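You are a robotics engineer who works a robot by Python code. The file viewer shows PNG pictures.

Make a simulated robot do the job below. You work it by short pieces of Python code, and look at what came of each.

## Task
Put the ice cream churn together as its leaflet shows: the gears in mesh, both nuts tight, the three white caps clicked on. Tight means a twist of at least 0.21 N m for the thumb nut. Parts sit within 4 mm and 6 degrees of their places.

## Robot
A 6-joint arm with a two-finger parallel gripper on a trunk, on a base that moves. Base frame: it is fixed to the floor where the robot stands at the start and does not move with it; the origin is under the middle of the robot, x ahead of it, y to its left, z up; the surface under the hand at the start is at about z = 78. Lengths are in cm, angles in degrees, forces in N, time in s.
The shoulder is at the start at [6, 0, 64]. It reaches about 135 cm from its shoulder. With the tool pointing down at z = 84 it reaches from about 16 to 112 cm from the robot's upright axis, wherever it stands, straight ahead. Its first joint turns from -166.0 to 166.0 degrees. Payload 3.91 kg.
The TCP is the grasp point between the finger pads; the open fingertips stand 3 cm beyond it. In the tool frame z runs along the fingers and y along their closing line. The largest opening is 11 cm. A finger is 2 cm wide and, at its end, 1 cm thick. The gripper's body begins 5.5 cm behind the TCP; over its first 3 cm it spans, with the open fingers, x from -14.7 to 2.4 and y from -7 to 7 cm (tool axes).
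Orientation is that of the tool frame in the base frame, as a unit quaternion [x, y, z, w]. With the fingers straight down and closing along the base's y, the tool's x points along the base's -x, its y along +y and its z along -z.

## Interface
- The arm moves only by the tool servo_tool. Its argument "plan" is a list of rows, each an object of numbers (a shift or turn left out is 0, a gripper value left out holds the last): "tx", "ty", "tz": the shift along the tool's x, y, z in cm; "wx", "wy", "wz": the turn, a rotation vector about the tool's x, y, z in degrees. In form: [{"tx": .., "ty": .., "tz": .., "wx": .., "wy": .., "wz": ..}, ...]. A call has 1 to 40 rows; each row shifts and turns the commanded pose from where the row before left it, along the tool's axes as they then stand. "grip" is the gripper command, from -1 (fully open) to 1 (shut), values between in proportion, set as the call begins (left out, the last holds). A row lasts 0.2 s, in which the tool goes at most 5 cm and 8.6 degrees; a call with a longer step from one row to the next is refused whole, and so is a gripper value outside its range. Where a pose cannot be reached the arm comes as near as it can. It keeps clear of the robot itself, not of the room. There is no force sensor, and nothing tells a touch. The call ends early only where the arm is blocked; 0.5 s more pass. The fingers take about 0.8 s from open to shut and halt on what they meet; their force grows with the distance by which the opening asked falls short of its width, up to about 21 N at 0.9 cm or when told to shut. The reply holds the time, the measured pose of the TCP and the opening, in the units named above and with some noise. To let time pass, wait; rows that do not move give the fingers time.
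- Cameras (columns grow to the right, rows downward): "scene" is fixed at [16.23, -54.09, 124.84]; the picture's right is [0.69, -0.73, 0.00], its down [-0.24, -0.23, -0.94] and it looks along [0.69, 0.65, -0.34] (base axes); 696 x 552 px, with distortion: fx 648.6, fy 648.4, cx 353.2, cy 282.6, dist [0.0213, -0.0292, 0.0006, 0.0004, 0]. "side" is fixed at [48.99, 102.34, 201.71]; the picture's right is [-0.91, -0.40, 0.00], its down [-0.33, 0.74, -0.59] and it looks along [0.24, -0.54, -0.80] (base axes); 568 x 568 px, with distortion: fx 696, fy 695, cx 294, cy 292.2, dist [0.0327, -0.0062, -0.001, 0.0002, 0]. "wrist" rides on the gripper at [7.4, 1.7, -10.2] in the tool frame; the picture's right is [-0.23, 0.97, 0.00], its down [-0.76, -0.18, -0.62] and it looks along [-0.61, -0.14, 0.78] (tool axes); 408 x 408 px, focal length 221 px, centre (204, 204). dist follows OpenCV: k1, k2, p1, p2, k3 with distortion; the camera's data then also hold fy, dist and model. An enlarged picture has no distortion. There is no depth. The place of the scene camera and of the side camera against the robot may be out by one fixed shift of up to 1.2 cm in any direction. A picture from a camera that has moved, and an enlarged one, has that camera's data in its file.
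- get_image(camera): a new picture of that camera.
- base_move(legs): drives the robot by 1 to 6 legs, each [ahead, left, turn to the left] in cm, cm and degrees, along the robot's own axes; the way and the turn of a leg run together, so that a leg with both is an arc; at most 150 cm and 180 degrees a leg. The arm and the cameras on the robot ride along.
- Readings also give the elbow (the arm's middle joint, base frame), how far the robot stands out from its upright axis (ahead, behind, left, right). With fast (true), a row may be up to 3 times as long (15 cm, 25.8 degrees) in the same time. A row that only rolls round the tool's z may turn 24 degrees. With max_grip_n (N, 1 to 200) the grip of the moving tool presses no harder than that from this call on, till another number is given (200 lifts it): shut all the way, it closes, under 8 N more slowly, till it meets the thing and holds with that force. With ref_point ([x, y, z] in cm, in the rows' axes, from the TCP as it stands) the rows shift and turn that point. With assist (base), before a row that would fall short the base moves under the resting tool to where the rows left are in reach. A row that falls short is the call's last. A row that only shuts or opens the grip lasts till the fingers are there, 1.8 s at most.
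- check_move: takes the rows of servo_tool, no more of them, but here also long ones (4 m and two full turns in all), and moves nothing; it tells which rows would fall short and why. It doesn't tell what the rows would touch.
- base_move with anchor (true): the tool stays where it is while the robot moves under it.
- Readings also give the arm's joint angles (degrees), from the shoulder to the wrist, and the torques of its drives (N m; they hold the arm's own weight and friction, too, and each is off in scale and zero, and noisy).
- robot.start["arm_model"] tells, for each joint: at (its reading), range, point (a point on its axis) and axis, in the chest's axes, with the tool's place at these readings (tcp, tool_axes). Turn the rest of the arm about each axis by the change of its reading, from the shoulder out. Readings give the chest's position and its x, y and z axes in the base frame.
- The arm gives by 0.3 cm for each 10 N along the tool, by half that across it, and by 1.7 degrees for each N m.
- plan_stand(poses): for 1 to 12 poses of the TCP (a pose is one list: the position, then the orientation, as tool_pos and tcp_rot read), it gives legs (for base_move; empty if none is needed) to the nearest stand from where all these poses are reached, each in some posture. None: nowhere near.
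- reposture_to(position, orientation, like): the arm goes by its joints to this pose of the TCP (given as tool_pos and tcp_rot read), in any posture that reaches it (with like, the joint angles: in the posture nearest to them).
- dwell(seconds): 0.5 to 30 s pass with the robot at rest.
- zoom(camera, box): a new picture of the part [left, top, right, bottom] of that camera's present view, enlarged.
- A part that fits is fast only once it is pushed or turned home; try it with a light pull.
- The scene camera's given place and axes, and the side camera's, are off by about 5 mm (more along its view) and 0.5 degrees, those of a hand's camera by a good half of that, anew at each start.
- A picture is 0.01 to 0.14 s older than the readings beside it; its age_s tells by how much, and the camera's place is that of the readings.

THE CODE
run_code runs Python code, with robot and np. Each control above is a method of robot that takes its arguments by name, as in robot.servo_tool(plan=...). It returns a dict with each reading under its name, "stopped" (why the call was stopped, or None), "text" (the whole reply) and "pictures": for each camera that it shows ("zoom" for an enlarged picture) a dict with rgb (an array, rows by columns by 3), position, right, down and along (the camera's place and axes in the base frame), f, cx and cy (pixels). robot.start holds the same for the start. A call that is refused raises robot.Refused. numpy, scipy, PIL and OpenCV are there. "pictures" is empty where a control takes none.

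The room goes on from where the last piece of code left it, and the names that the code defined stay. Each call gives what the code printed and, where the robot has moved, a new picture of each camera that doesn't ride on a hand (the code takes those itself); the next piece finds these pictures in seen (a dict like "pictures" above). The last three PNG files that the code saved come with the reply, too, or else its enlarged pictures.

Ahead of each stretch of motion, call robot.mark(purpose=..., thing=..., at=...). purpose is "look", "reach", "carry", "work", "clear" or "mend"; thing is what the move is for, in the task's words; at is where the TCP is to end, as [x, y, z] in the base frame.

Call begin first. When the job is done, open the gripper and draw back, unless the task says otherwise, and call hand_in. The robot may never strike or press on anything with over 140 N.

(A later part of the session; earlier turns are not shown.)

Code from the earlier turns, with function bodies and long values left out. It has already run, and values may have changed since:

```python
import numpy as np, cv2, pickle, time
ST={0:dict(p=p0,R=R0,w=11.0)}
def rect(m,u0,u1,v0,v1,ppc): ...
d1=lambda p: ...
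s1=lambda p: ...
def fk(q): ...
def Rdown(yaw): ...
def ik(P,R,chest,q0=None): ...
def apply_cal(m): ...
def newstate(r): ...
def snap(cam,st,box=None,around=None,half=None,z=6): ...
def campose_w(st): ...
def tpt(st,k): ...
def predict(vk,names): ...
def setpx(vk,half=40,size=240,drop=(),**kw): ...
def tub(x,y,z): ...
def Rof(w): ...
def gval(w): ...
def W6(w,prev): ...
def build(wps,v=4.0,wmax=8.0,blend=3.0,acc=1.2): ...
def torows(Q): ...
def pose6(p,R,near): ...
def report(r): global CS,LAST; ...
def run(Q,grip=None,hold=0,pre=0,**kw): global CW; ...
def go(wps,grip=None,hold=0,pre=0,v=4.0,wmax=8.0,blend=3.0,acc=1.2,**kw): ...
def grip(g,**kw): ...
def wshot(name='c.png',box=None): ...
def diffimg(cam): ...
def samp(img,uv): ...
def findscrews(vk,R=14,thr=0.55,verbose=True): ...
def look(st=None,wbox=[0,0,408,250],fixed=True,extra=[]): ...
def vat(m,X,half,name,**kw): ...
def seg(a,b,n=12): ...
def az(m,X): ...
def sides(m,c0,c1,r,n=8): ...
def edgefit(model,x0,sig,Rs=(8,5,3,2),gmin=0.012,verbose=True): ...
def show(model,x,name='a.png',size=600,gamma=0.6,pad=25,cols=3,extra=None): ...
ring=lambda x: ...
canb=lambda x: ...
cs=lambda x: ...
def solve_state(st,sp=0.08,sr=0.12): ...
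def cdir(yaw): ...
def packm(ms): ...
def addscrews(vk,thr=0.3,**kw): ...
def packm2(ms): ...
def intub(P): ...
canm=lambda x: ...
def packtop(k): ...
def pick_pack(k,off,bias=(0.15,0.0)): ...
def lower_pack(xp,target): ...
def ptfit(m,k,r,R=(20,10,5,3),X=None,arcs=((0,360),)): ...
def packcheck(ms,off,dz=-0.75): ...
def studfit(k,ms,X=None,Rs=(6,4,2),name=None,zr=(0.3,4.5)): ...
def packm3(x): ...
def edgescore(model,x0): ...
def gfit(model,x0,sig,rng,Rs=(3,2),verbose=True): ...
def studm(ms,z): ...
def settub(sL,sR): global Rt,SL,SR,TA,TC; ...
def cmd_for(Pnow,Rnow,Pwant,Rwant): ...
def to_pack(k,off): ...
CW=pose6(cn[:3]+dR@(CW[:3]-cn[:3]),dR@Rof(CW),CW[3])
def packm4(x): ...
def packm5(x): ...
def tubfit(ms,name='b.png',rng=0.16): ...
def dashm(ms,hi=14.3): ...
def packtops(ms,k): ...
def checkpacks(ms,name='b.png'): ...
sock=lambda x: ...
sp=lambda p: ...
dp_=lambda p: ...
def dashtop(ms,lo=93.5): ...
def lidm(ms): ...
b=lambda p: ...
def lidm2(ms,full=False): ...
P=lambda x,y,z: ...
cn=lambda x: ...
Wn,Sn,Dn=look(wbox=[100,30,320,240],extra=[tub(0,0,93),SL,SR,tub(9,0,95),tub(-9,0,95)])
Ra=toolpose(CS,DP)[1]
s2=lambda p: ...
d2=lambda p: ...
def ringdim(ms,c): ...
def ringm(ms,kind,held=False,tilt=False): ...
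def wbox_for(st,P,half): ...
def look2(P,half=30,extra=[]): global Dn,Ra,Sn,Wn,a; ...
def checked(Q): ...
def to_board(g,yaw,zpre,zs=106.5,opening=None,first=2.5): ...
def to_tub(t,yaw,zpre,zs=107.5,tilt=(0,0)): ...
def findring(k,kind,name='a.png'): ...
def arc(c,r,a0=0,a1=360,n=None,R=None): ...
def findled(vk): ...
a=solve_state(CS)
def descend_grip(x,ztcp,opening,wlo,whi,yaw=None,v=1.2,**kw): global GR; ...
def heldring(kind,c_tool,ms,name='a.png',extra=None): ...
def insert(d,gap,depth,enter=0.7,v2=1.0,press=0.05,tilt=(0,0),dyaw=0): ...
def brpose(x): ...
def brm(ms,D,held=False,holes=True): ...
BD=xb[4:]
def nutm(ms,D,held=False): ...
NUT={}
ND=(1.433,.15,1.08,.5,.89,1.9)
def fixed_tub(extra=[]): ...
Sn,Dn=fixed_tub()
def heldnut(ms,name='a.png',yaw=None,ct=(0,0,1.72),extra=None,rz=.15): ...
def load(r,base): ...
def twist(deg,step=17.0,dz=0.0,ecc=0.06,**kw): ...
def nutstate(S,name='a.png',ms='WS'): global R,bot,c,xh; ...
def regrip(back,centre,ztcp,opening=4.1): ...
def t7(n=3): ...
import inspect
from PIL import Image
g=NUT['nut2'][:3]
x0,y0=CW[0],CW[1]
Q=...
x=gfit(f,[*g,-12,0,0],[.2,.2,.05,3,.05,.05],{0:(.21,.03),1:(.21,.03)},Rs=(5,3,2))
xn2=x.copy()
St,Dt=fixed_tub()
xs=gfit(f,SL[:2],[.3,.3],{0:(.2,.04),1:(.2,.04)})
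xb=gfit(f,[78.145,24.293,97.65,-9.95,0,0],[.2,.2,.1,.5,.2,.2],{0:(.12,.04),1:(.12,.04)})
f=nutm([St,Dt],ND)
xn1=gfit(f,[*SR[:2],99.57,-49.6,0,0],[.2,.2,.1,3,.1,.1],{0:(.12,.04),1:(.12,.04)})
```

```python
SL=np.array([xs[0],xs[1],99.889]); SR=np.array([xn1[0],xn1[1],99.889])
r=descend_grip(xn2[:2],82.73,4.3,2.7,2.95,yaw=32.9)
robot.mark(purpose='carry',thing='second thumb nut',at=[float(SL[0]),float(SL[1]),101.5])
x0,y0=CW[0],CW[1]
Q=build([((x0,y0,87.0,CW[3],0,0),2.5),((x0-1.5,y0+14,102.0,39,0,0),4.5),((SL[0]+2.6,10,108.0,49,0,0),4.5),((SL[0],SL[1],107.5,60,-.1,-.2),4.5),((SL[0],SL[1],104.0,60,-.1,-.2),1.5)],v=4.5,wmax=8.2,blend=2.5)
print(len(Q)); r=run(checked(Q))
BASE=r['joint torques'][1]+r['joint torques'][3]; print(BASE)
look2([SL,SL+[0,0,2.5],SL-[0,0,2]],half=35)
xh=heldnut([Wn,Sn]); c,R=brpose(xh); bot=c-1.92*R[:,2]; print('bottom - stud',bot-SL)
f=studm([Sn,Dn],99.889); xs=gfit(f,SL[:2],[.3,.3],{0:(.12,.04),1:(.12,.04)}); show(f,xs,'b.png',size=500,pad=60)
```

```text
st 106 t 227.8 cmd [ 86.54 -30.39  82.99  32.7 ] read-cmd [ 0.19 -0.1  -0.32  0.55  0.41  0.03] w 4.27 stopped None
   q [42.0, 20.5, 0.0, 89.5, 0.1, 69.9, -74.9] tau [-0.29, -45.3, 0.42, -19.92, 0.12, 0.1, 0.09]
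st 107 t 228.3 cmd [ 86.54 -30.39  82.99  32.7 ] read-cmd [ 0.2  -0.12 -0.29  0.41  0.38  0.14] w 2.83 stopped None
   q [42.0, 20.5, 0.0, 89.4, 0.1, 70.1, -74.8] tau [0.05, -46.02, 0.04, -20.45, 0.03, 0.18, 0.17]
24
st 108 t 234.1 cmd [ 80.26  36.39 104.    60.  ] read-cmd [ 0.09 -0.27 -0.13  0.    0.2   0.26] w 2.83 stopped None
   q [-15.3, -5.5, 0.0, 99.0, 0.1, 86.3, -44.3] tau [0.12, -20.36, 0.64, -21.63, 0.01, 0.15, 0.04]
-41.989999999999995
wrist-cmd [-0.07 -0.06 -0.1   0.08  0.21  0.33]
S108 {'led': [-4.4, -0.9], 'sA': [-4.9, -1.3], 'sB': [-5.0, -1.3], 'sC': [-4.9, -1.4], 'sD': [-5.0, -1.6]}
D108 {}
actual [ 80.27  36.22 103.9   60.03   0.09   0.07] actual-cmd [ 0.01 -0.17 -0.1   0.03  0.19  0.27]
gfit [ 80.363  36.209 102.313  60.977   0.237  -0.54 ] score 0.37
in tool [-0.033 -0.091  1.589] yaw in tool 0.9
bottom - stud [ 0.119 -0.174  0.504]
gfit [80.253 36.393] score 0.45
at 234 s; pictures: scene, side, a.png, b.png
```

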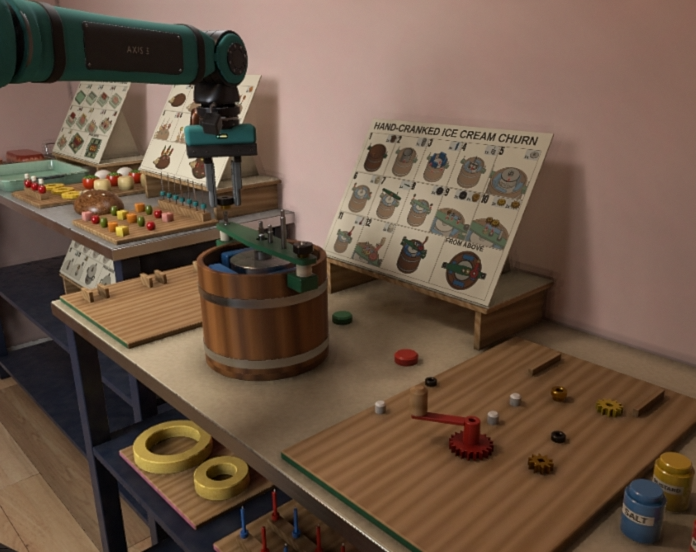

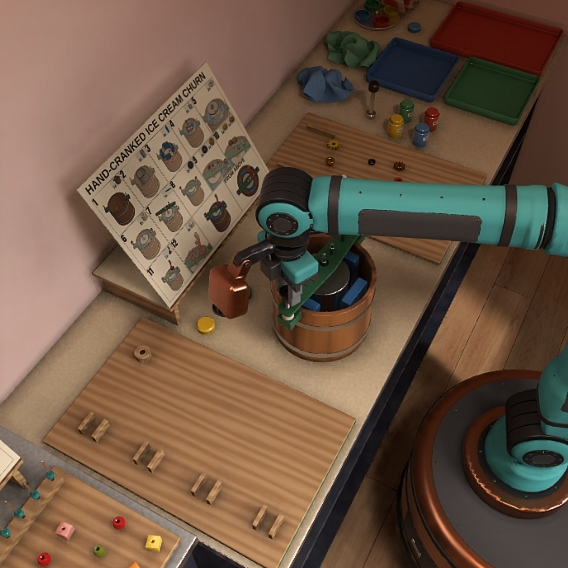

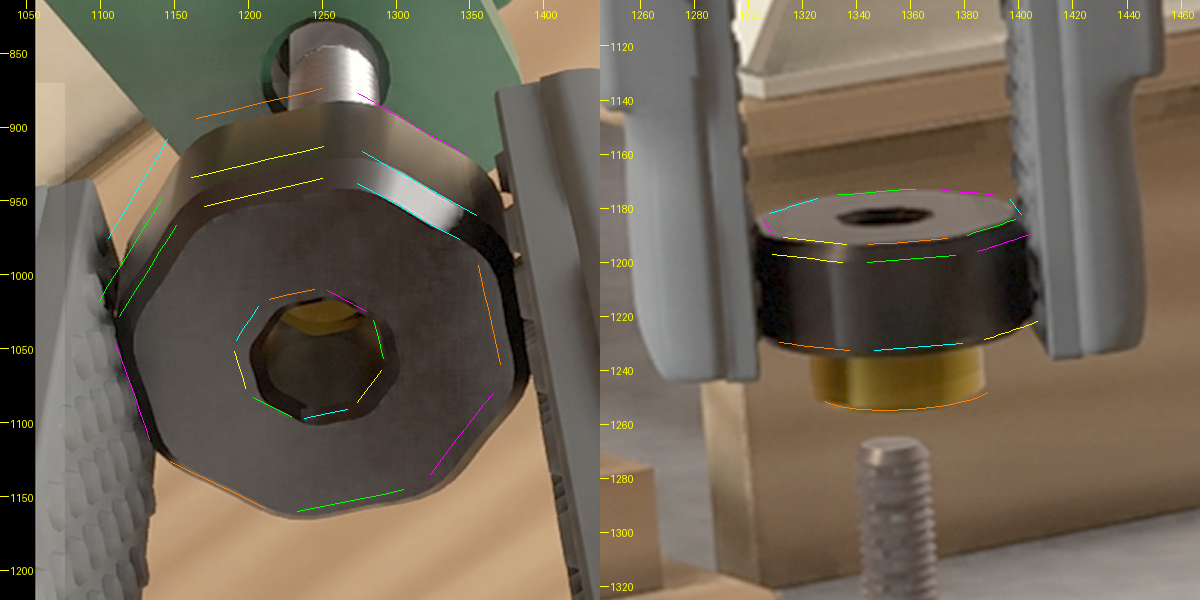

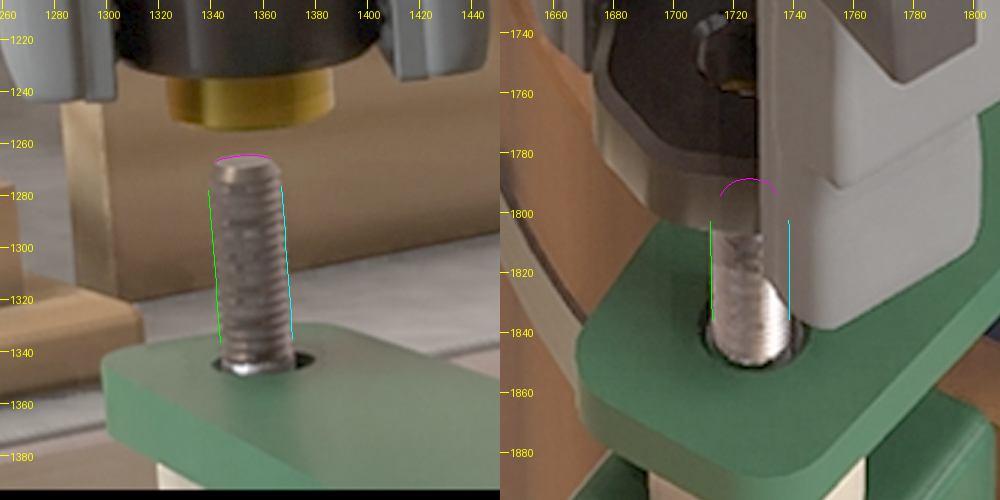

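```python
f=nutm([Wn,Sn],ND,held=True); c0=a[:3]+Ra@np.array([-0.15,0,1.62])
xh=gfit(f,[*c0,a[3],a[4],a[5]],[.2,.2,.2,3,.7,.7],{0:(.16,.04),1:(.16,.04),2:(.08,.04)},Rs=(5,3,2)); show(f,xh,'a.png',size=600,pad=60)
print('in tool',Ra.T@(xh[:3]-a[:3])); c,R=brpose(xh); bot=c-1.92*R[:,2]; print('bottom - stud',bot-SL)
f=studm([Wn],99.889); show(f,SL[:2],'b.png',size=500,pad=60)
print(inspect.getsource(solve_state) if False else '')
```

```text
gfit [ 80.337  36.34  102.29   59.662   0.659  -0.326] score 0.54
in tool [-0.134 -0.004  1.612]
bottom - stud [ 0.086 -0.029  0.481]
at 234 s; pictures: a.png, b.png
```

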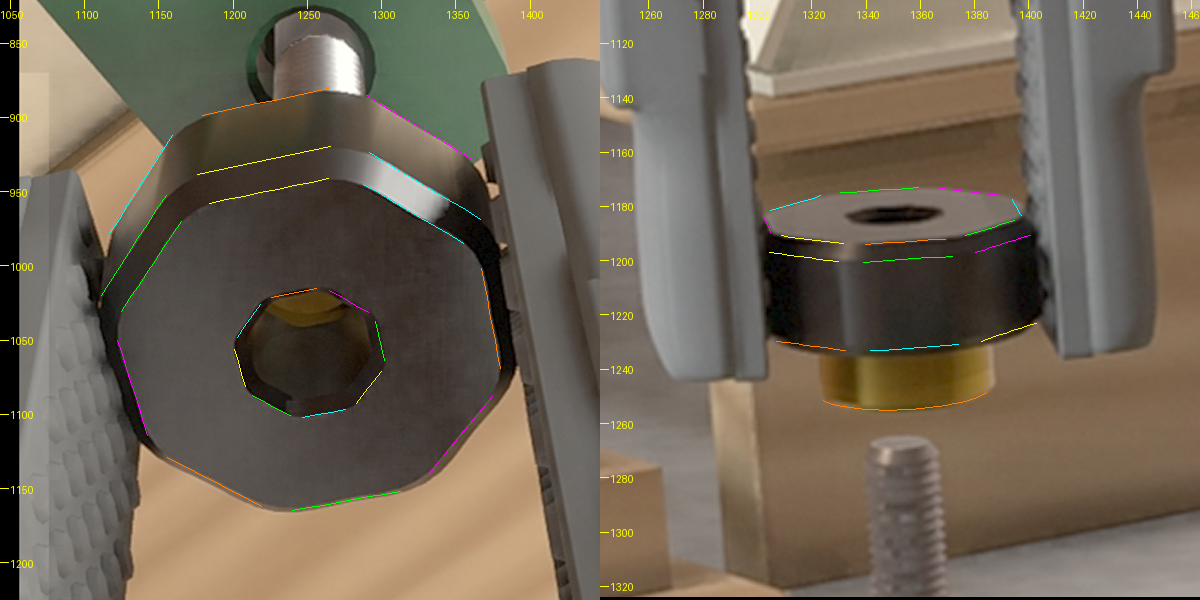

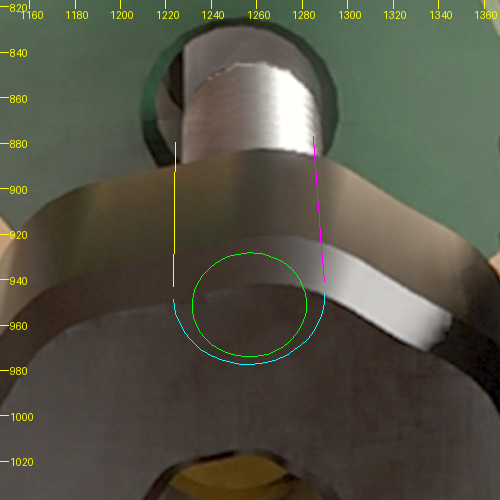

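```python
NT=np.array([-0.134,0,1.61])
r=insert((-0.08,0.03),0.48,2.365,enter=0.7,v2=0.8,press=0.13,tilt=(-0.2,0.05))
print('push',load(r,BASE))
nutstate(SL)
```

```text
st 109 t 235.4 cmd [ 80.18  36.42 102.82  60.  ] read-cmd [ 0.01 -0.09 -0.04 -0.1   0.06 -0.12] w 2.83 stopped None
   q [-15.6, -5.6, 0.0, 100.4, -0.4, 84.9, -44.0] tau [0.22, -21.32, 0.2, -21.03, 0.09, -0.06, -0.03]
st 110 t 236.2 cmd [ 80.18  36.42 101.51  60.  ] read-cmd [-0.02 -0.13  0.2  -0.1   0.   -0.02] w 2.84 stopped None
   q [-15.6, -5.5, 0.0, 101.6, -0.3, 83.8, -44.0] tau [1.51, -15.33, 0.03, -17.81, -0.56, -0.34, 0.05]
push 8.676470588235288
wrist-cmd [-0.15 -0.04 -0.06  0.06 -0.04  0.06]
S110 {'led': [1.9, 7.3], 'sA': [1.1, 5.9], 'sB': [1.1, 6.0], 'sC': [0.8, 6.1], 'sD': [0.9, 6.1]}
D110 {}
actual [ 80.17  36.28 101.54  59.97  -0.29  -0.12] actual-cmd [-0.01 -0.14  0.04 -0.03  0.01  0.03]
gfit [80.237 36.382 99.916 60.031  0.375 -0.249] score 0.56
in tool [-0.125 -0.005  1.624] yaw in tool 0.1
nut - stud [-0.025 -0.009  0.027] above bridge 0.346 push 8.7
at 236 s; pictures: scene, side, a.png
```

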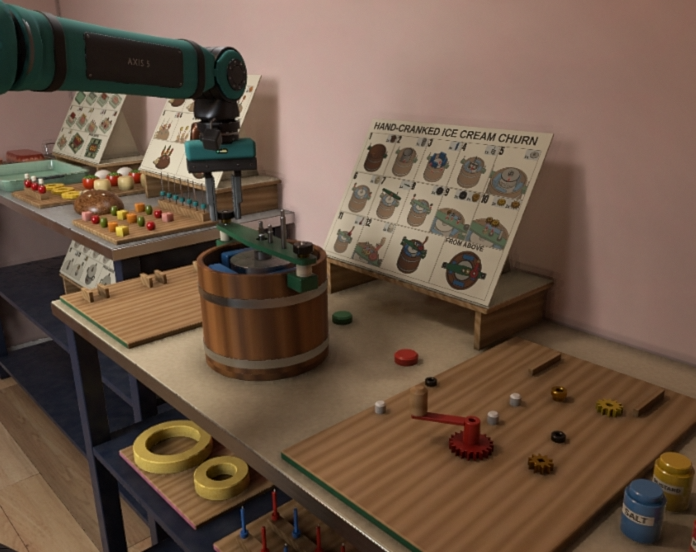

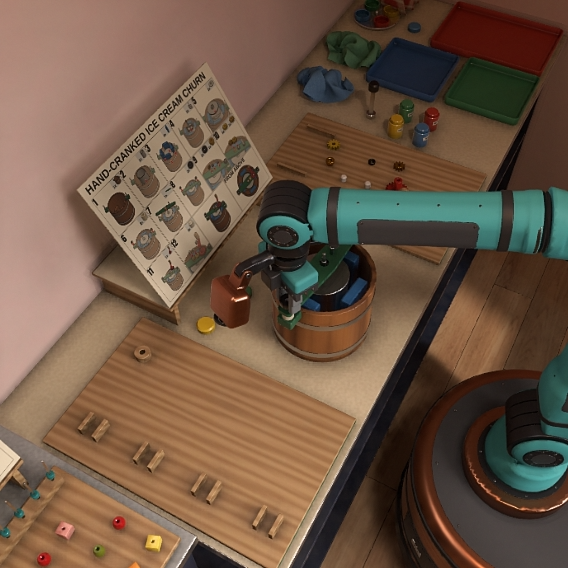

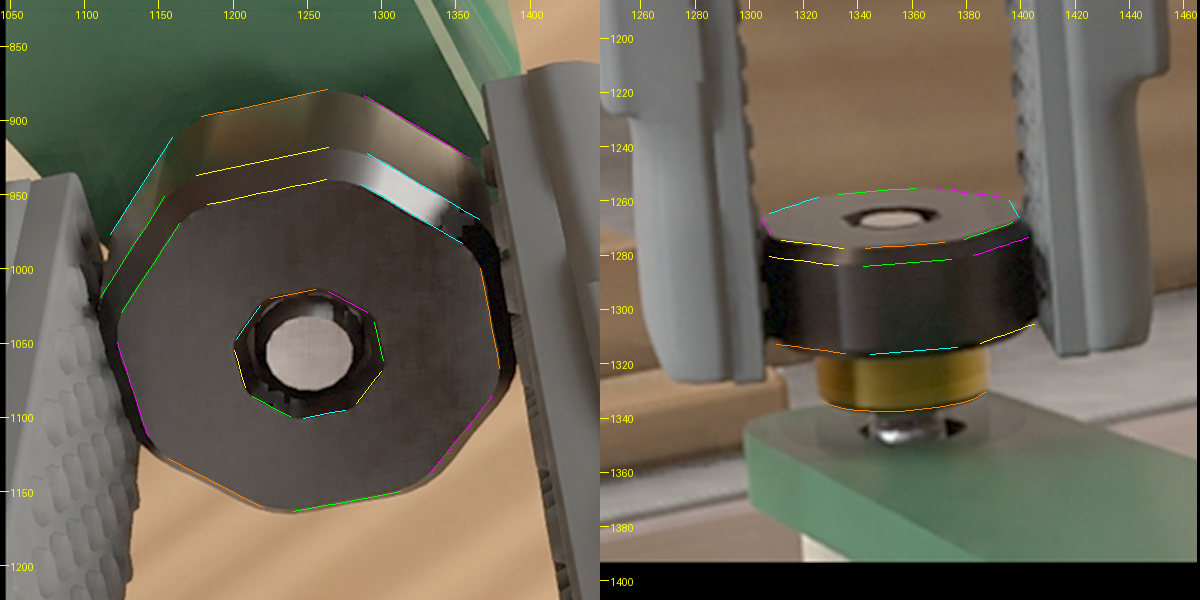

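```python
robot.mark(purpose='work',thing='second thumb nut',at=[float(SL[0]),float(SL[1]),101.2])
r=twist(210,step=17,dz=-0.02,ecc=-0.125); TURN=210
print('push',load(r,BASE))
nutstate(SL)
```

```text
st 111 t 239.4 cmd [  80.35   36.59  101.48 -150.  ] read-cmd [-0.02 -0.12  0.07  0.27  0.05  0.2 ] w 2.83 stopped None
   q [-15.7, -5.3, 0.0, 101.4, -0.2, 83.9, 165.6] tau [1.51, -19.02, 0.32, -16.75, -0.65, 0.76, 0.05]
push 6.098039215686273
wrist-cmd [ 0.09 -0.28 -0.08  0.42  0.22  0.05]
S111 {'fLp': [-12.7, 10.4], 'fLm': [2.5, 3.7]}
D111 {}
actual [  80.31   36.45  101.4  -149.66   -0.19   -0.  ] actual-cmd [-0.05 -0.14 -0.08  0.34  0.11  0.15]
gfit [  80.211   36.388   99.832 -149.966    0.127    0.727] score 0.47
in tool [-0.113  0.005  1.572] yaw in tool -0.3
nut - stud [-0.051 -0.003 -0.057] above bridge 0.262 push 6.1
at 239 s; pictures: scene, side, a.png
```

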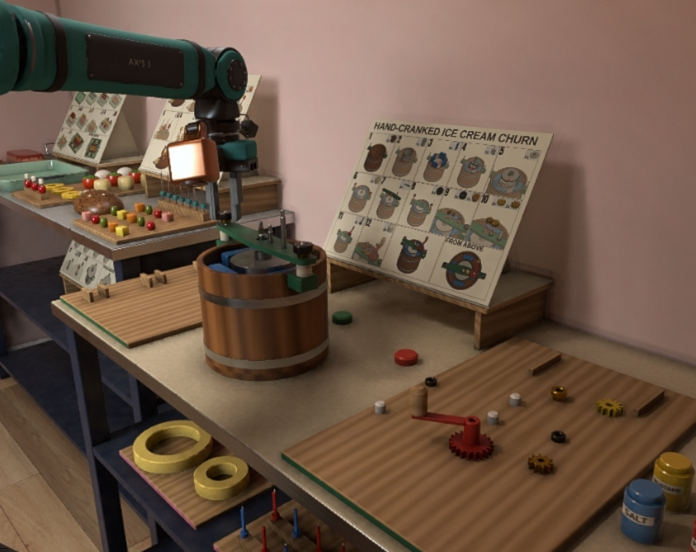

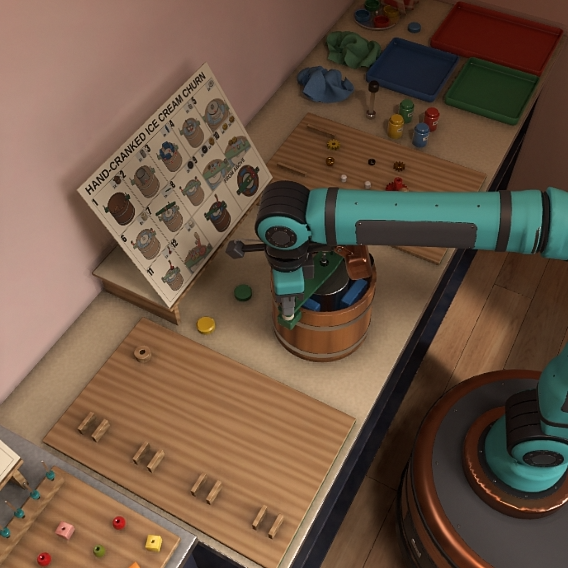

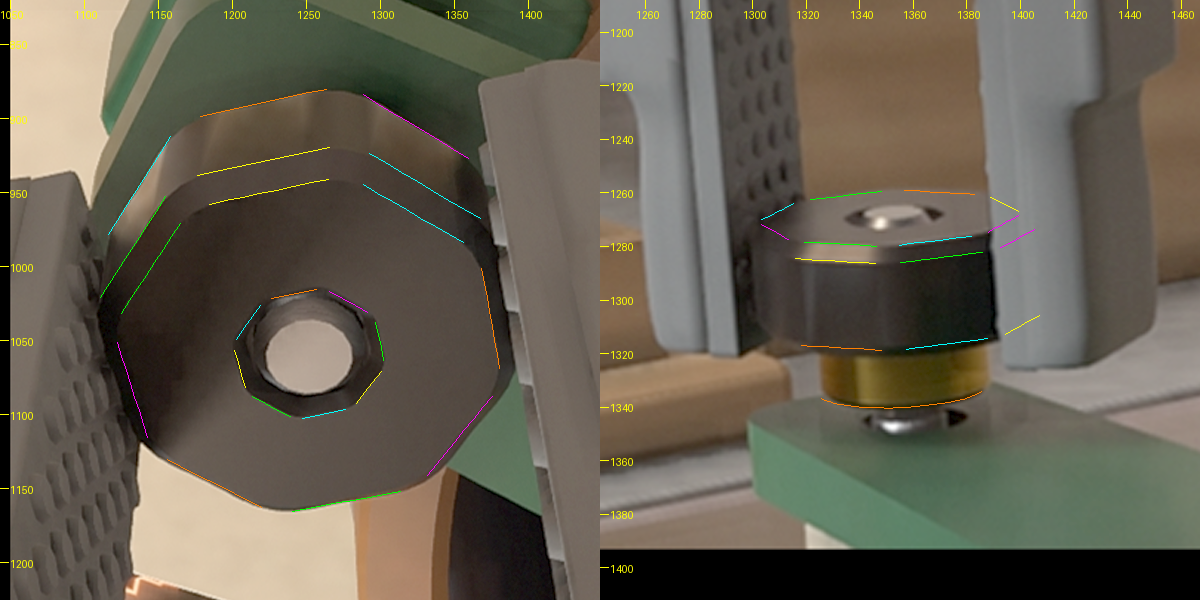

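```python
cen=(80.27,36.58)
regrip(315,cen,101.55)
r=twist(315,step=21,dz=-0.12,ecc=0); TURN+=315; print('push',load(r,BASE))
assert abs(r['joint torques'][6])<0.25 and abs(r['joint torques'][0])<3
regrip(315,cen,101.43)
r=twist(315,step=21,dz=-0.12,ecc=0); TURN+=315; print('push',load(r,BASE))
NT=np.array([0,0,1.61]); nutstate(SL); print(TURN)
```

```text
st 112 t 239.9 cmd [  80.35   36.59  101.48 -150.  ] read-cmd [-0.03 -0.29 -0.16  0.27  0.02  0.31] w 4.13 stopped None
   q [-15.6, -5.3, 0.0, 101.7, -0.2, 83.7, 165.6] tau [-0.63, -20.48, -0.25, -21.16, -0.19, 0.2, 0.1]
st 113 t 243.4 cmd [ 80.27  36.58 101.55 165.  ] read-cmd [-0.03 -0.2  -0.17  0.64 -0.06  0.08] w 4.13 stopped None
   q [-15.7, -5.4, 0.0, 101.7, -0.4, 83.7, -149.5] tau [-0.55, -20.1, -0.25, -20.99, -0.07, 0.27, 0.08]
st 114 t 243.9 cmd [ 80.27  36.58 101.55 165.  ] read-cmd [-0.01 -0.22 -0.18  0.07 -0.04  0.19] w 2.9 stopped None
   q [-15.7, -5.3, 0.0, 101.7, -0.4, 83.8, -149.0] tau [-0.33, -19.52, 0.45, -21.18, -0.15, 0.12, 0.13]
st 115 t 247.6 cmd [  80.27   36.58  101.43 -150.  ] read-cmd [-0.05 -0.27 -0.15  0.02  0.08  0.09] w 2.89 stopped None
   q [-15.7, -5.4, 0.0, 101.9, -0.2, 83.4, 165.9] tau [1.46, -19.75, 0.65, -20.7, -0.3, 0.3, 0.04]
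push 1.5098039215686196
st 116 t 248.1 cmd [  80.27   36.58  101.43 -150.  ] read-cmd [-0.01 -0.31 -0.17  0.02  0.08  0.09] w 4.09 stopped None
   q [-15.6, -5.4, 0.0, 101.8, -0.2, 83.5, 165.9] tau [-0.47, -20.4, 0.26, -20.61, -0.19, 0.27, 0.0]
st 117 t 251.7 cmd [ 80.27  36.58 101.43 165.  ] read-cmd [-0.39 -0.15 -0.27  0.41  0.06  0.07] w 4.09 stopped None
   q [-15.7, -5.6, 0.0, 102.0, -0.2, 83.5, -149.4] tau [-0.57, -19.87, -0.15, -21.05, 0.2, 0.21, -0.16]
st 118 t 252.2 cmd [ 80.27  36.58 101.43 165.  ] read-cmd [-0.17 -0.13 -0.34  0.3   0.07  0.18] w 2.87 stopped None
   q [-15.7, -5.5, 0.0, 101.9, -0.2, 83.6, -149.2] tau [1.66, -20.35, 0.15, -20.47, -0.55, 0.09, -0.04]
st 119 t 256.0 cmd [  80.27   36.58  101.31 -150.  ] read-cmd [-0.23 -0.26 -0.12  0.38  0.05  0.2 ] w 2.86 stopped None
   q [-15.6, -5.4, 0.0, 102.0, -0.1, 83.6, 165.6] tau [0.56, -20.0, 0.83, -22.78, -0.22, -0.75, -0.09]
push -0.7745098039215748
wrist-cmd [-0.18 -0.47 -0.26  0.32  0.2   0.34]
S119 {'fLp': [-11.2, 11.3], 'fLm': [4.1, 4.5]}
D119 {}
actual [  80.02   36.28  101.03 -149.63   -0.19    0.12] actual-cmd [-0.25 -0.3  -0.28  0.37  0.11  0.27]
gfit [  80.205   36.281   99.634 -149.762    0.236    0.544] score 0.31
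in tool [0.17  0.09  1.396] yaw in tool -0.1
nut - stud [-0.058 -0.11  -0.255] above bridge 0.064 push -0.8
840
at 256 s; pictures: scene, side, a.png
```

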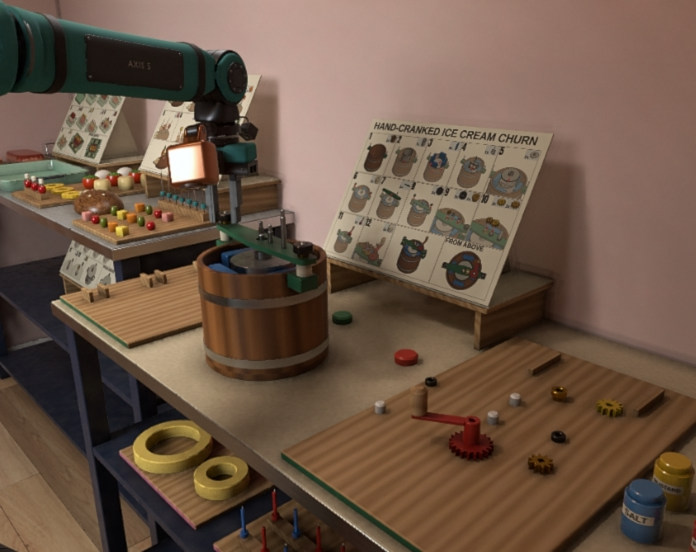

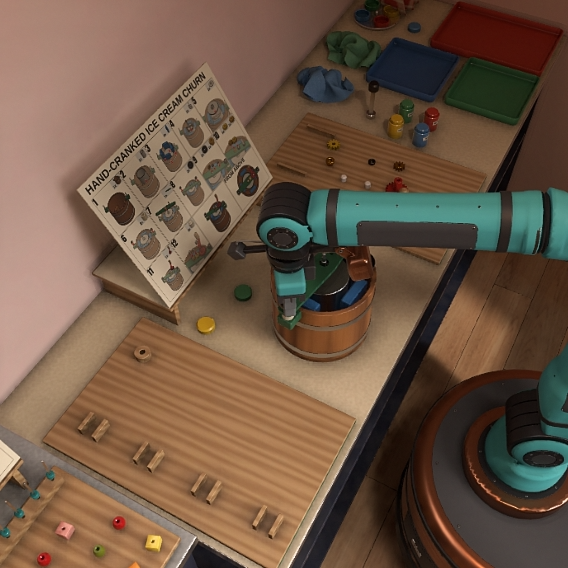

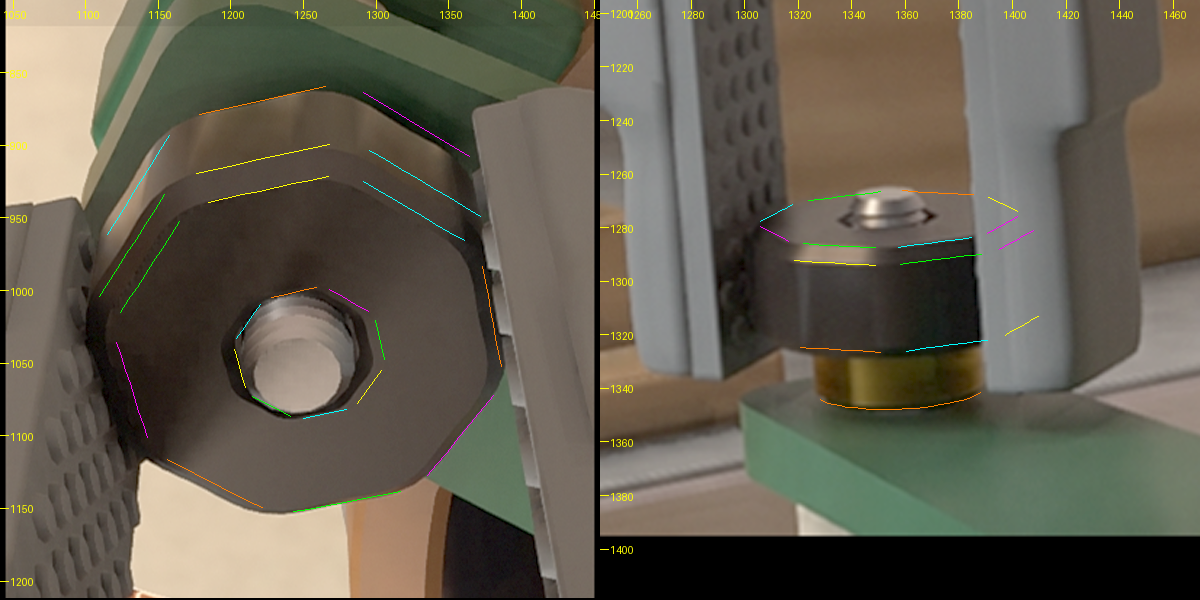

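```python
f=nutm([Wn,Sn],ND,held=True); c0=a[:3]+Ra@np.array([0.17,0,1.42])
xh=gfit(f,[*c0,a[3],0,0],[.2,.2,.2,3,.7,.7],{0:(.12,.04),1:(.12,.04),2:(.08,.04)},Rs=(5,3,2))
cen=(xh[0]+0.15,xh[1]+0.25); print(cen)
regrip(315,cen,101.42)
r=twist(215,step=19,dz=-0.09,ecc=0); TURN+=215; print('push',load(r,BASE))
def nutstate2(S):
    global xh
    look2([S,S-[0,0,2]],half=30)
    f=nutm([Wn,Sn],ND,held=True); best=None
    xh=gfit(f,[*xh[:3],a[3],0,0],[.2,.2,.2,3,.5,.5],{0:(.16,.04),1:(.16,.04),2:(.08,.04)},Rs=(5,3,2)); show(f,xh,'a.png',size=600,pad=60)
    print('in tool',Ra.T@(xh[:3]-a[:3]),'yaw in tool',round(xh[3]-a[3],1),'above bridge %.3f'%(xh[2]-1.92-97.65),'push %.1f'%load(LAST,BASE))
nutstate2(SL); print(TURN)
```

```text
gfit [  80.16    36.354   99.632 -149.504    0.401    0.711] score 0.44
(np.float64(80.31024072610492), np.float64(36.60371364245702))
st 120 t 256.7 cmd [  80.27   36.58  101.31 -150.  ] read-cmd [-0.07 -0.3  -0.2   0.13 -0.   -0.05] w 4.13 stopped None
   q [-15.6, -5.5, 0.0, 101.9, -0.4, 83.3, 165.9] tau [0.45, -20.26, 0.39, -20.89, -0.14, 0.38, 0.08]
st 121 t 260.2 cmd [ 80.31  36.6  101.42 165.  ] read-cmd [-0.1  -0.31 -0.11  0.52  0.06  0.07] w 4.13 stopped None
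   q [-15.6, -5.5, 0.0, 101.8, -0.2, 83.5, -149.5] tau [-1.02, -19.77, 0.79, -20.79, -0.1, 0.32, 0.0]
st 122 t 260.7 cmd [ 80.31  36.6  101.42 165.  ] read-cmd [-0.09 -0.26 -0.24  0.52  0.06  0.07] w 2.88 stopped None
   q [-15.7, -5.5, 0.0, 101.9, -0.2, 83.5, -149.4] tau [0.15, -21.03, 0.56, -20.19, -0.19, 0.63, 0.1]
st 123 t 263.8 cmd [ 80.31  36.6  101.33 -50.  ] read-cmd [-0.05 -0.21 -0.05 -0.16  0.2  -0.06] w 2.88 stopped None
   q [-15.7, -5.6, 0.0, 102.0, -0.2, 83.2, 66.2] tau [-0.84, -20.42, 0.12, -17.49, -0.18, 1.17, -0.06]
push 3.9999999999999982
wrist-cmd [ 0.08 -0.2  -0.13 -0.18  0.21  0.07]
S123 {'fRp': [-0.5, 6.5], 'fRm': [-0.2, 6.6]}
D123 {}
actual [ 80.24  36.41 101.11 -50.17  -0.09  -0.18] actual-cmd [-0.07 -0.2  -0.22 -0.17  0.21 -0.03]
gfit [ 80.24   36.415  99.541 -50.223   0.046  -0.042] score 0.38
in tool [0.016 0.    1.566] yaw in tool -0.1 above bridge -0.029 push 4.0
1055
at 264 s; pictures: scene, side, a.png
```

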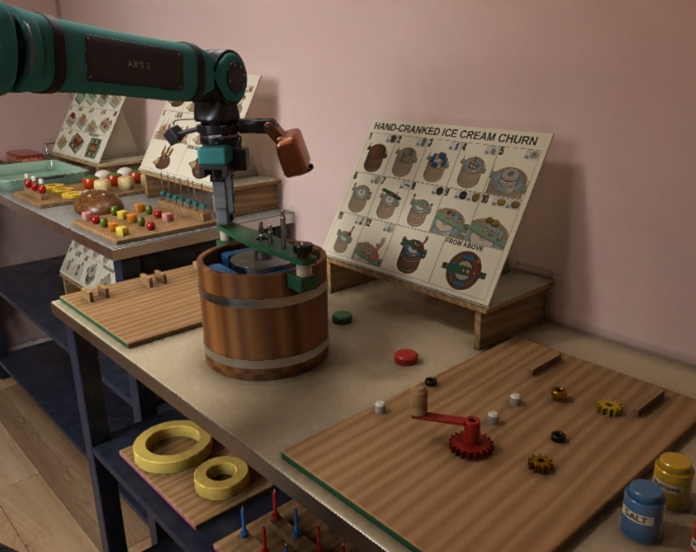

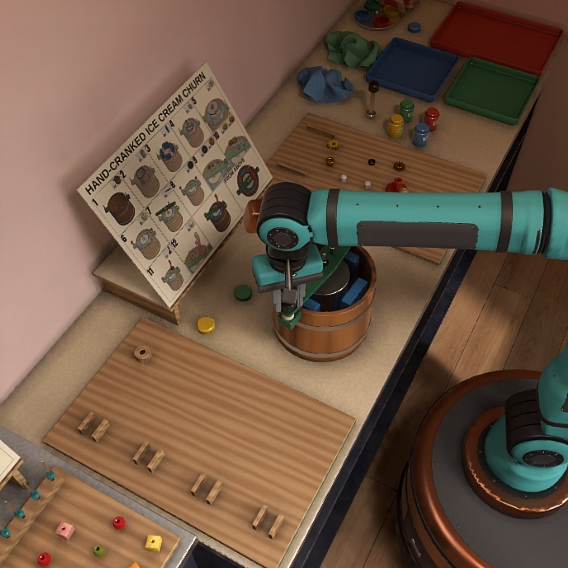

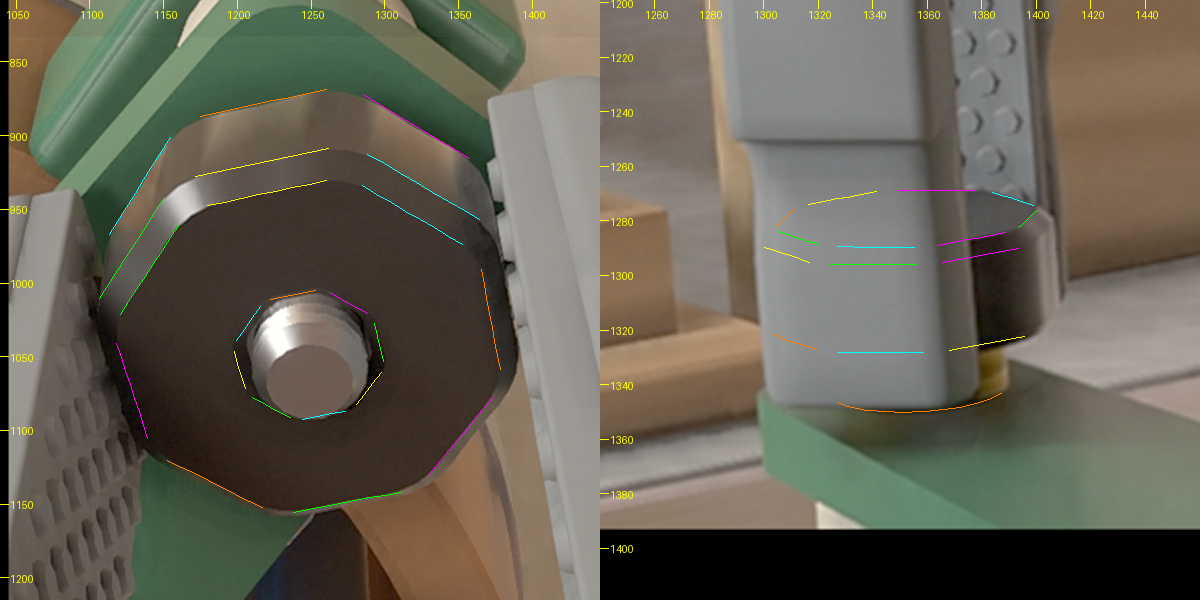

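```python
r=twist(38,step=6,dz=-0.0,ecc=0); TURN+=38; print('push',load(r,BASE))
nutstate2(SL); print(TURN)
```

```text
st 124 t 265.8 cmd [ 80.31  36.6  101.33 -88.  ] read-cmd [-0.06 -0.21 -0.06  0.35 -0.02 -0.02] w 2.88 stopped None
   q [-15.7, -5.5, 0.0, 101.9, -0.3, 83.3, 103.7] tau [-0.96, -19.26, 0.18, -18.63, 0.1, 0.46, 0.17]
push 4.0196078431372495
wrist-cmd [ 0.07 -0.23 -0.28  0.3   0.2   0.02]
S124 {'fRm': [0.3, 6.6]}
D124 {'led': [0.5, 3.2], 'sA': [1.7, 3.3], 'sC': [1.2, 2.8], 'sD': [1.1, 2.9]}
actual [ 80.23  36.37 101.1  -87.65  -0.24  -0.15] actual-cmd [-0.08 -0.23 -0.23  0.35  0.06  0.  ]
gfit [ 80.233  36.377  99.53  -87.322   0.075   0.015] score 0.44
in tool [0.012 0.001 1.571] yaw in tool 0.3 above bridge -0.040 push 4.0
1093
at 266 s; pictures: scene, side, a.png
```

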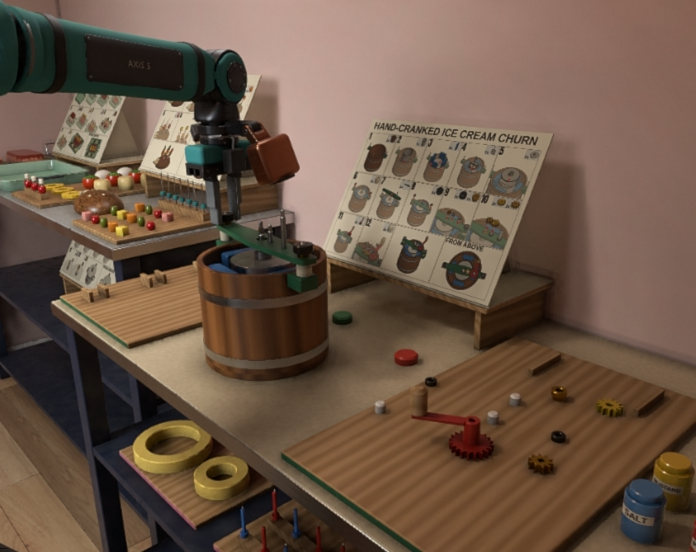

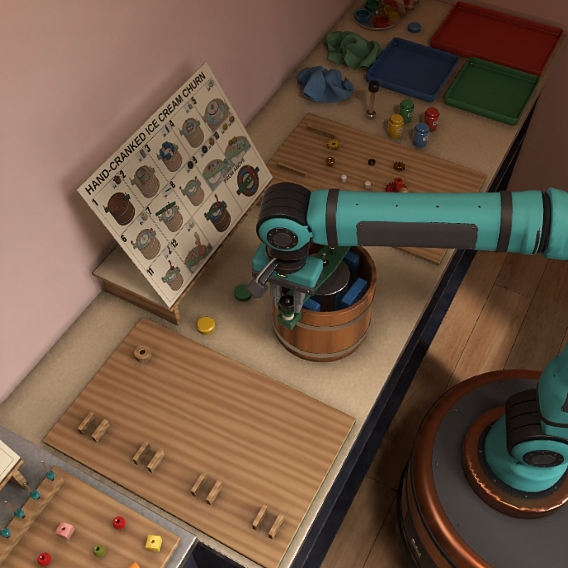

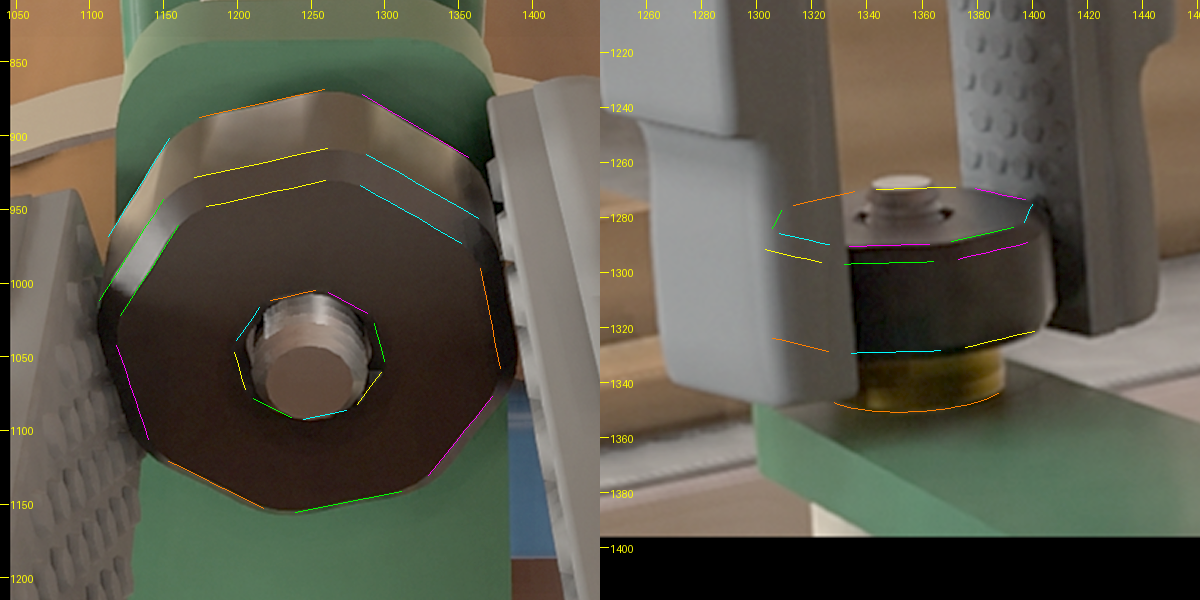

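```python
r=twist(15,step=4,dz=0,ecc=0); TURN+=15
nutstate2(SL); print(TURN)
```

```text
st 125 t 267.2 cmd [  80.31   36.6   101.33 -103.  ] read-cmd [-0.02 -0.17 -0.16  0.5  -0.11  0.11] w 2.84 stopped None
   q [-15.8, -5.3, 0.0, 101.8, -0.4, 83.5, 118.6] tau [1.11, -18.5, 0.47, -19.43, -0.34, -0.31, 0.25]
wrist-cmd [ 0.17 -0.14 -0.13  0.43  0.07  0.1 ]
S125 {'fRm': [-1.6, 3.3]}
D125 {'led': [0.4, 3.0], 'sB': [0.4, 3.1], 'sC': [0.4, 3.0], 'sD': [0.5, 2.8]}
actual [  80.26   36.47  101.09 -102.52   -0.35   -0.05] actual-cmd [-0.05 -0.13 -0.24  0.48 -0.05  0.1 ]
gfit [ 80.225  36.379  99.537 -95.335   0.262   0.1  ] score 0.36
in tool [-0.089 -0.022  1.551] yaw in tool 7.2 above bridge -0.033 push 4.0
1108
at 267 s; pictures: scene, side, a.png
```

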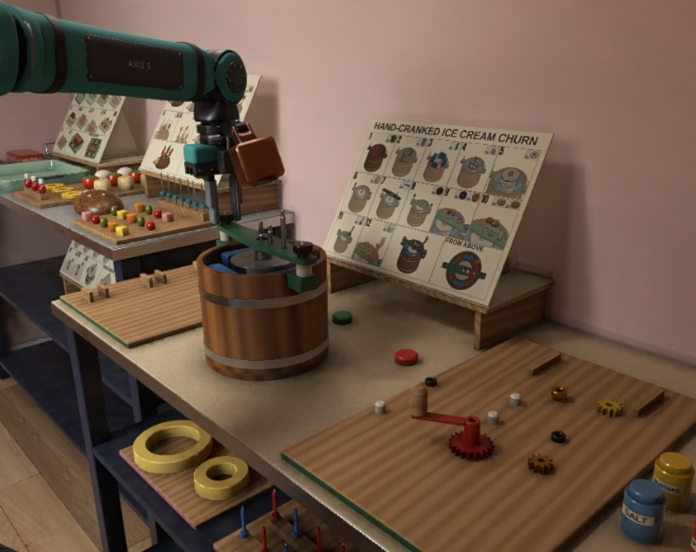

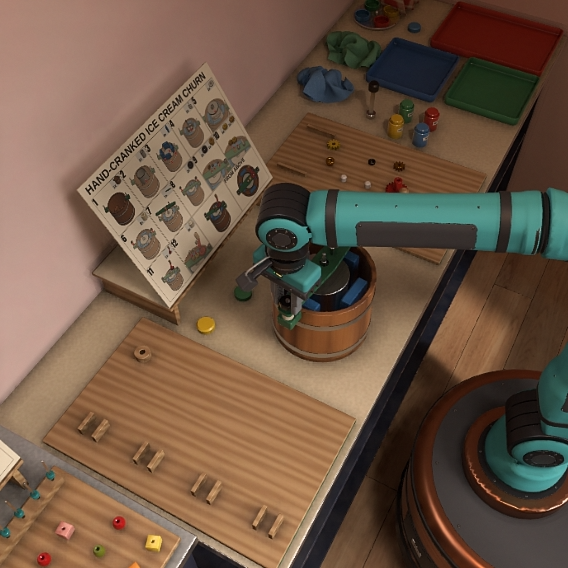

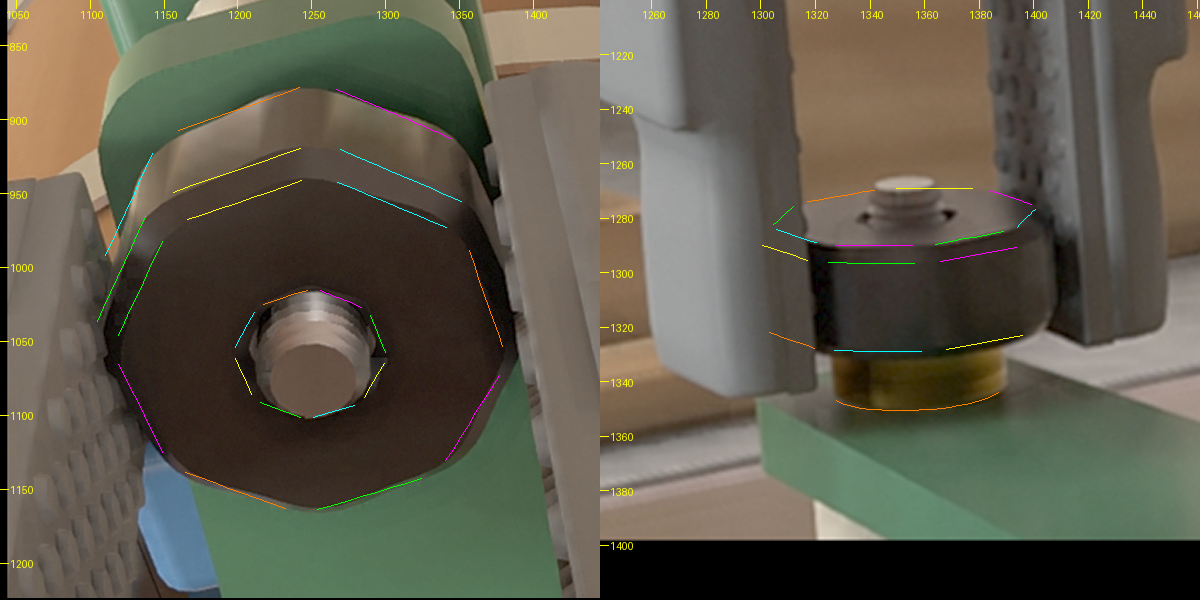

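```python
r=twist(8,step=4,dz=0,ecc=0); TURN+=8
t7(2)
look2([SL,SL-[0,0,2]],half=30)
f=nutm([Wn,Sn],ND,held=True)
xh=gfit(f,[*xh[:3],-97,0,0],[.2,.2,.2,3,.5,.5],{0:(.08,.04),1:(.08,.04),3:(6,2)},Rs=(5,3,2)); show(f,xh,'a.png',size=600,pad=60)
print('in tool',Ra.T@(xh[:3]-a[:3]),'yaw in tool',round(xh[3]-a[3],1))
```

```text
st 126 t 268.0 cmd [  80.31   36.6   101.33 -111.  ] read-cmd [ 0.01 -0.14 -0.15  0.54 -0.08  0.3 ] w 2.85 stopped None
   q [-15.7, -5.4, 0.0, 101.9, -0.3, 83.6, 126.4] tau [1.49, -19.47, 0.01, -19.0, -0.44, 0.71, 0.18]
[0.31, 0.27] [126.7, 126.8] net 0.222
wrist-cmd [ 0.1  -0.22 -0.34  0.2   0.13  0.23]
S126 {}
D126 {'led': [3.6, 1.0], 'sB': [3.5, 0.8], 'sC': [2.8, 1.2], 'sD': [2.5, 1.2]}
actual [  80.25   36.42  101.1  -110.6    -0.3     0.1 ] actual-cmd [-0.06 -0.19 -0.23  0.4   0.    0.25]
gfit [ 80.235  36.378  99.532 -95.244   0.118   0.178] score 0.47
in tool [-0.035 -0.005  1.57 ] yaw in tool 15.4
at 269 s; pictures: scene, side, a.png
```

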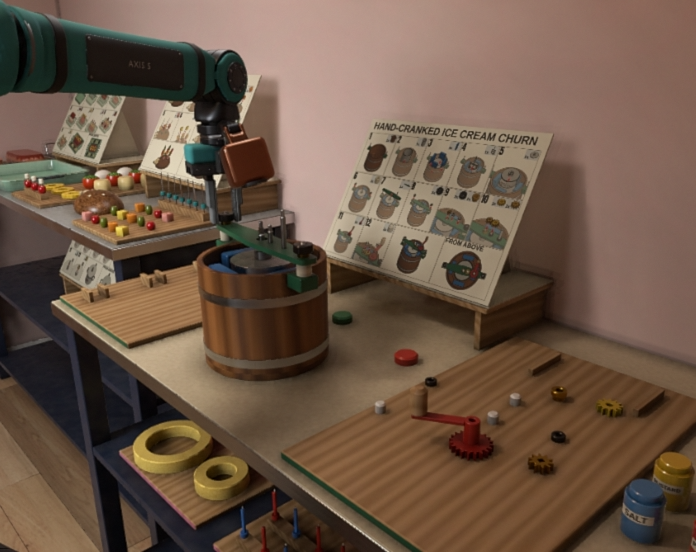

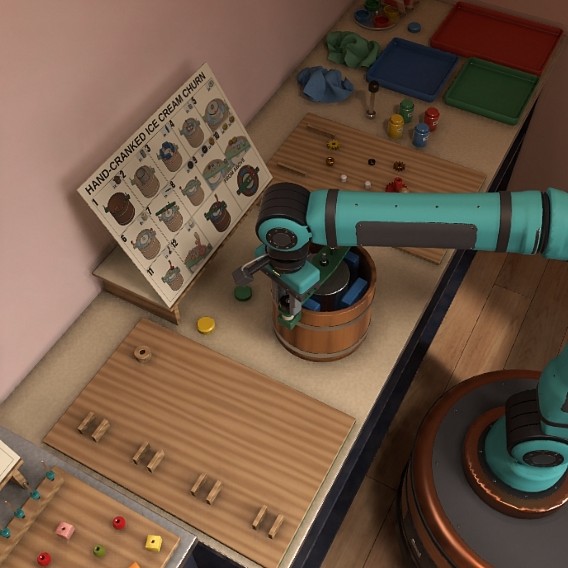

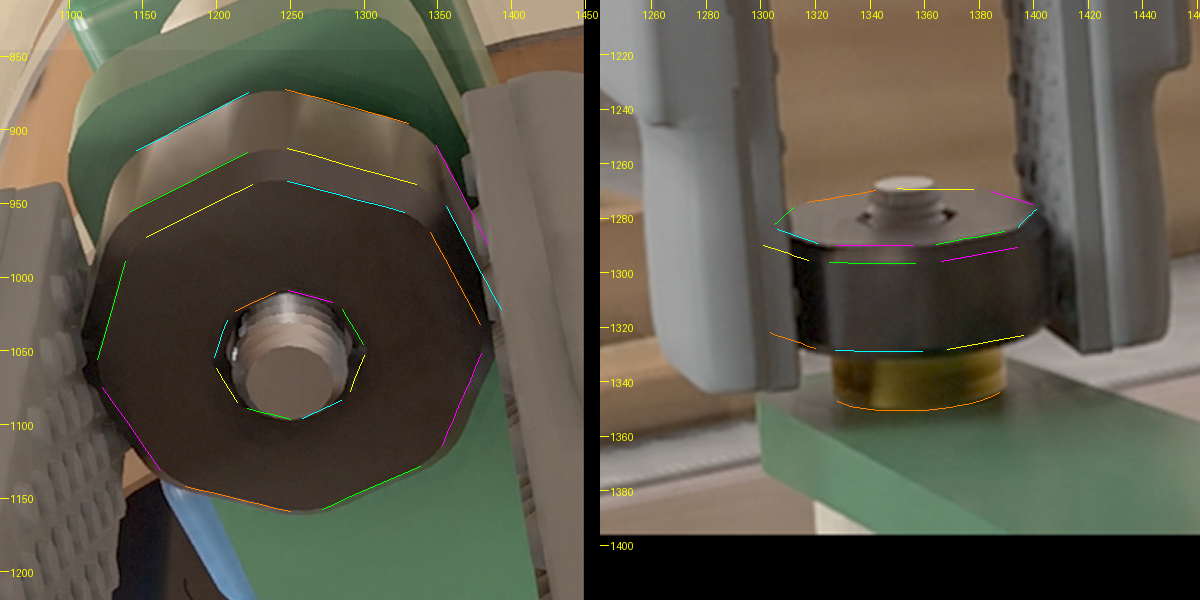

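```python
for i in range(4):
    q=robot.get_image(camera='wrist'); print(q.get('time'),q.get('joint torques'),q.get('width'))
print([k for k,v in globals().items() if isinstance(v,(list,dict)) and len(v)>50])
s=ST[126]; print(s.keys() if isinstance(s,dict) else s)
```

```text
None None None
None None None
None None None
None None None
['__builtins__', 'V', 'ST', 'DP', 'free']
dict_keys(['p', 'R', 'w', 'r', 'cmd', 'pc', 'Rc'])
at 269 s; pictures: none, as the robot has not moved
```

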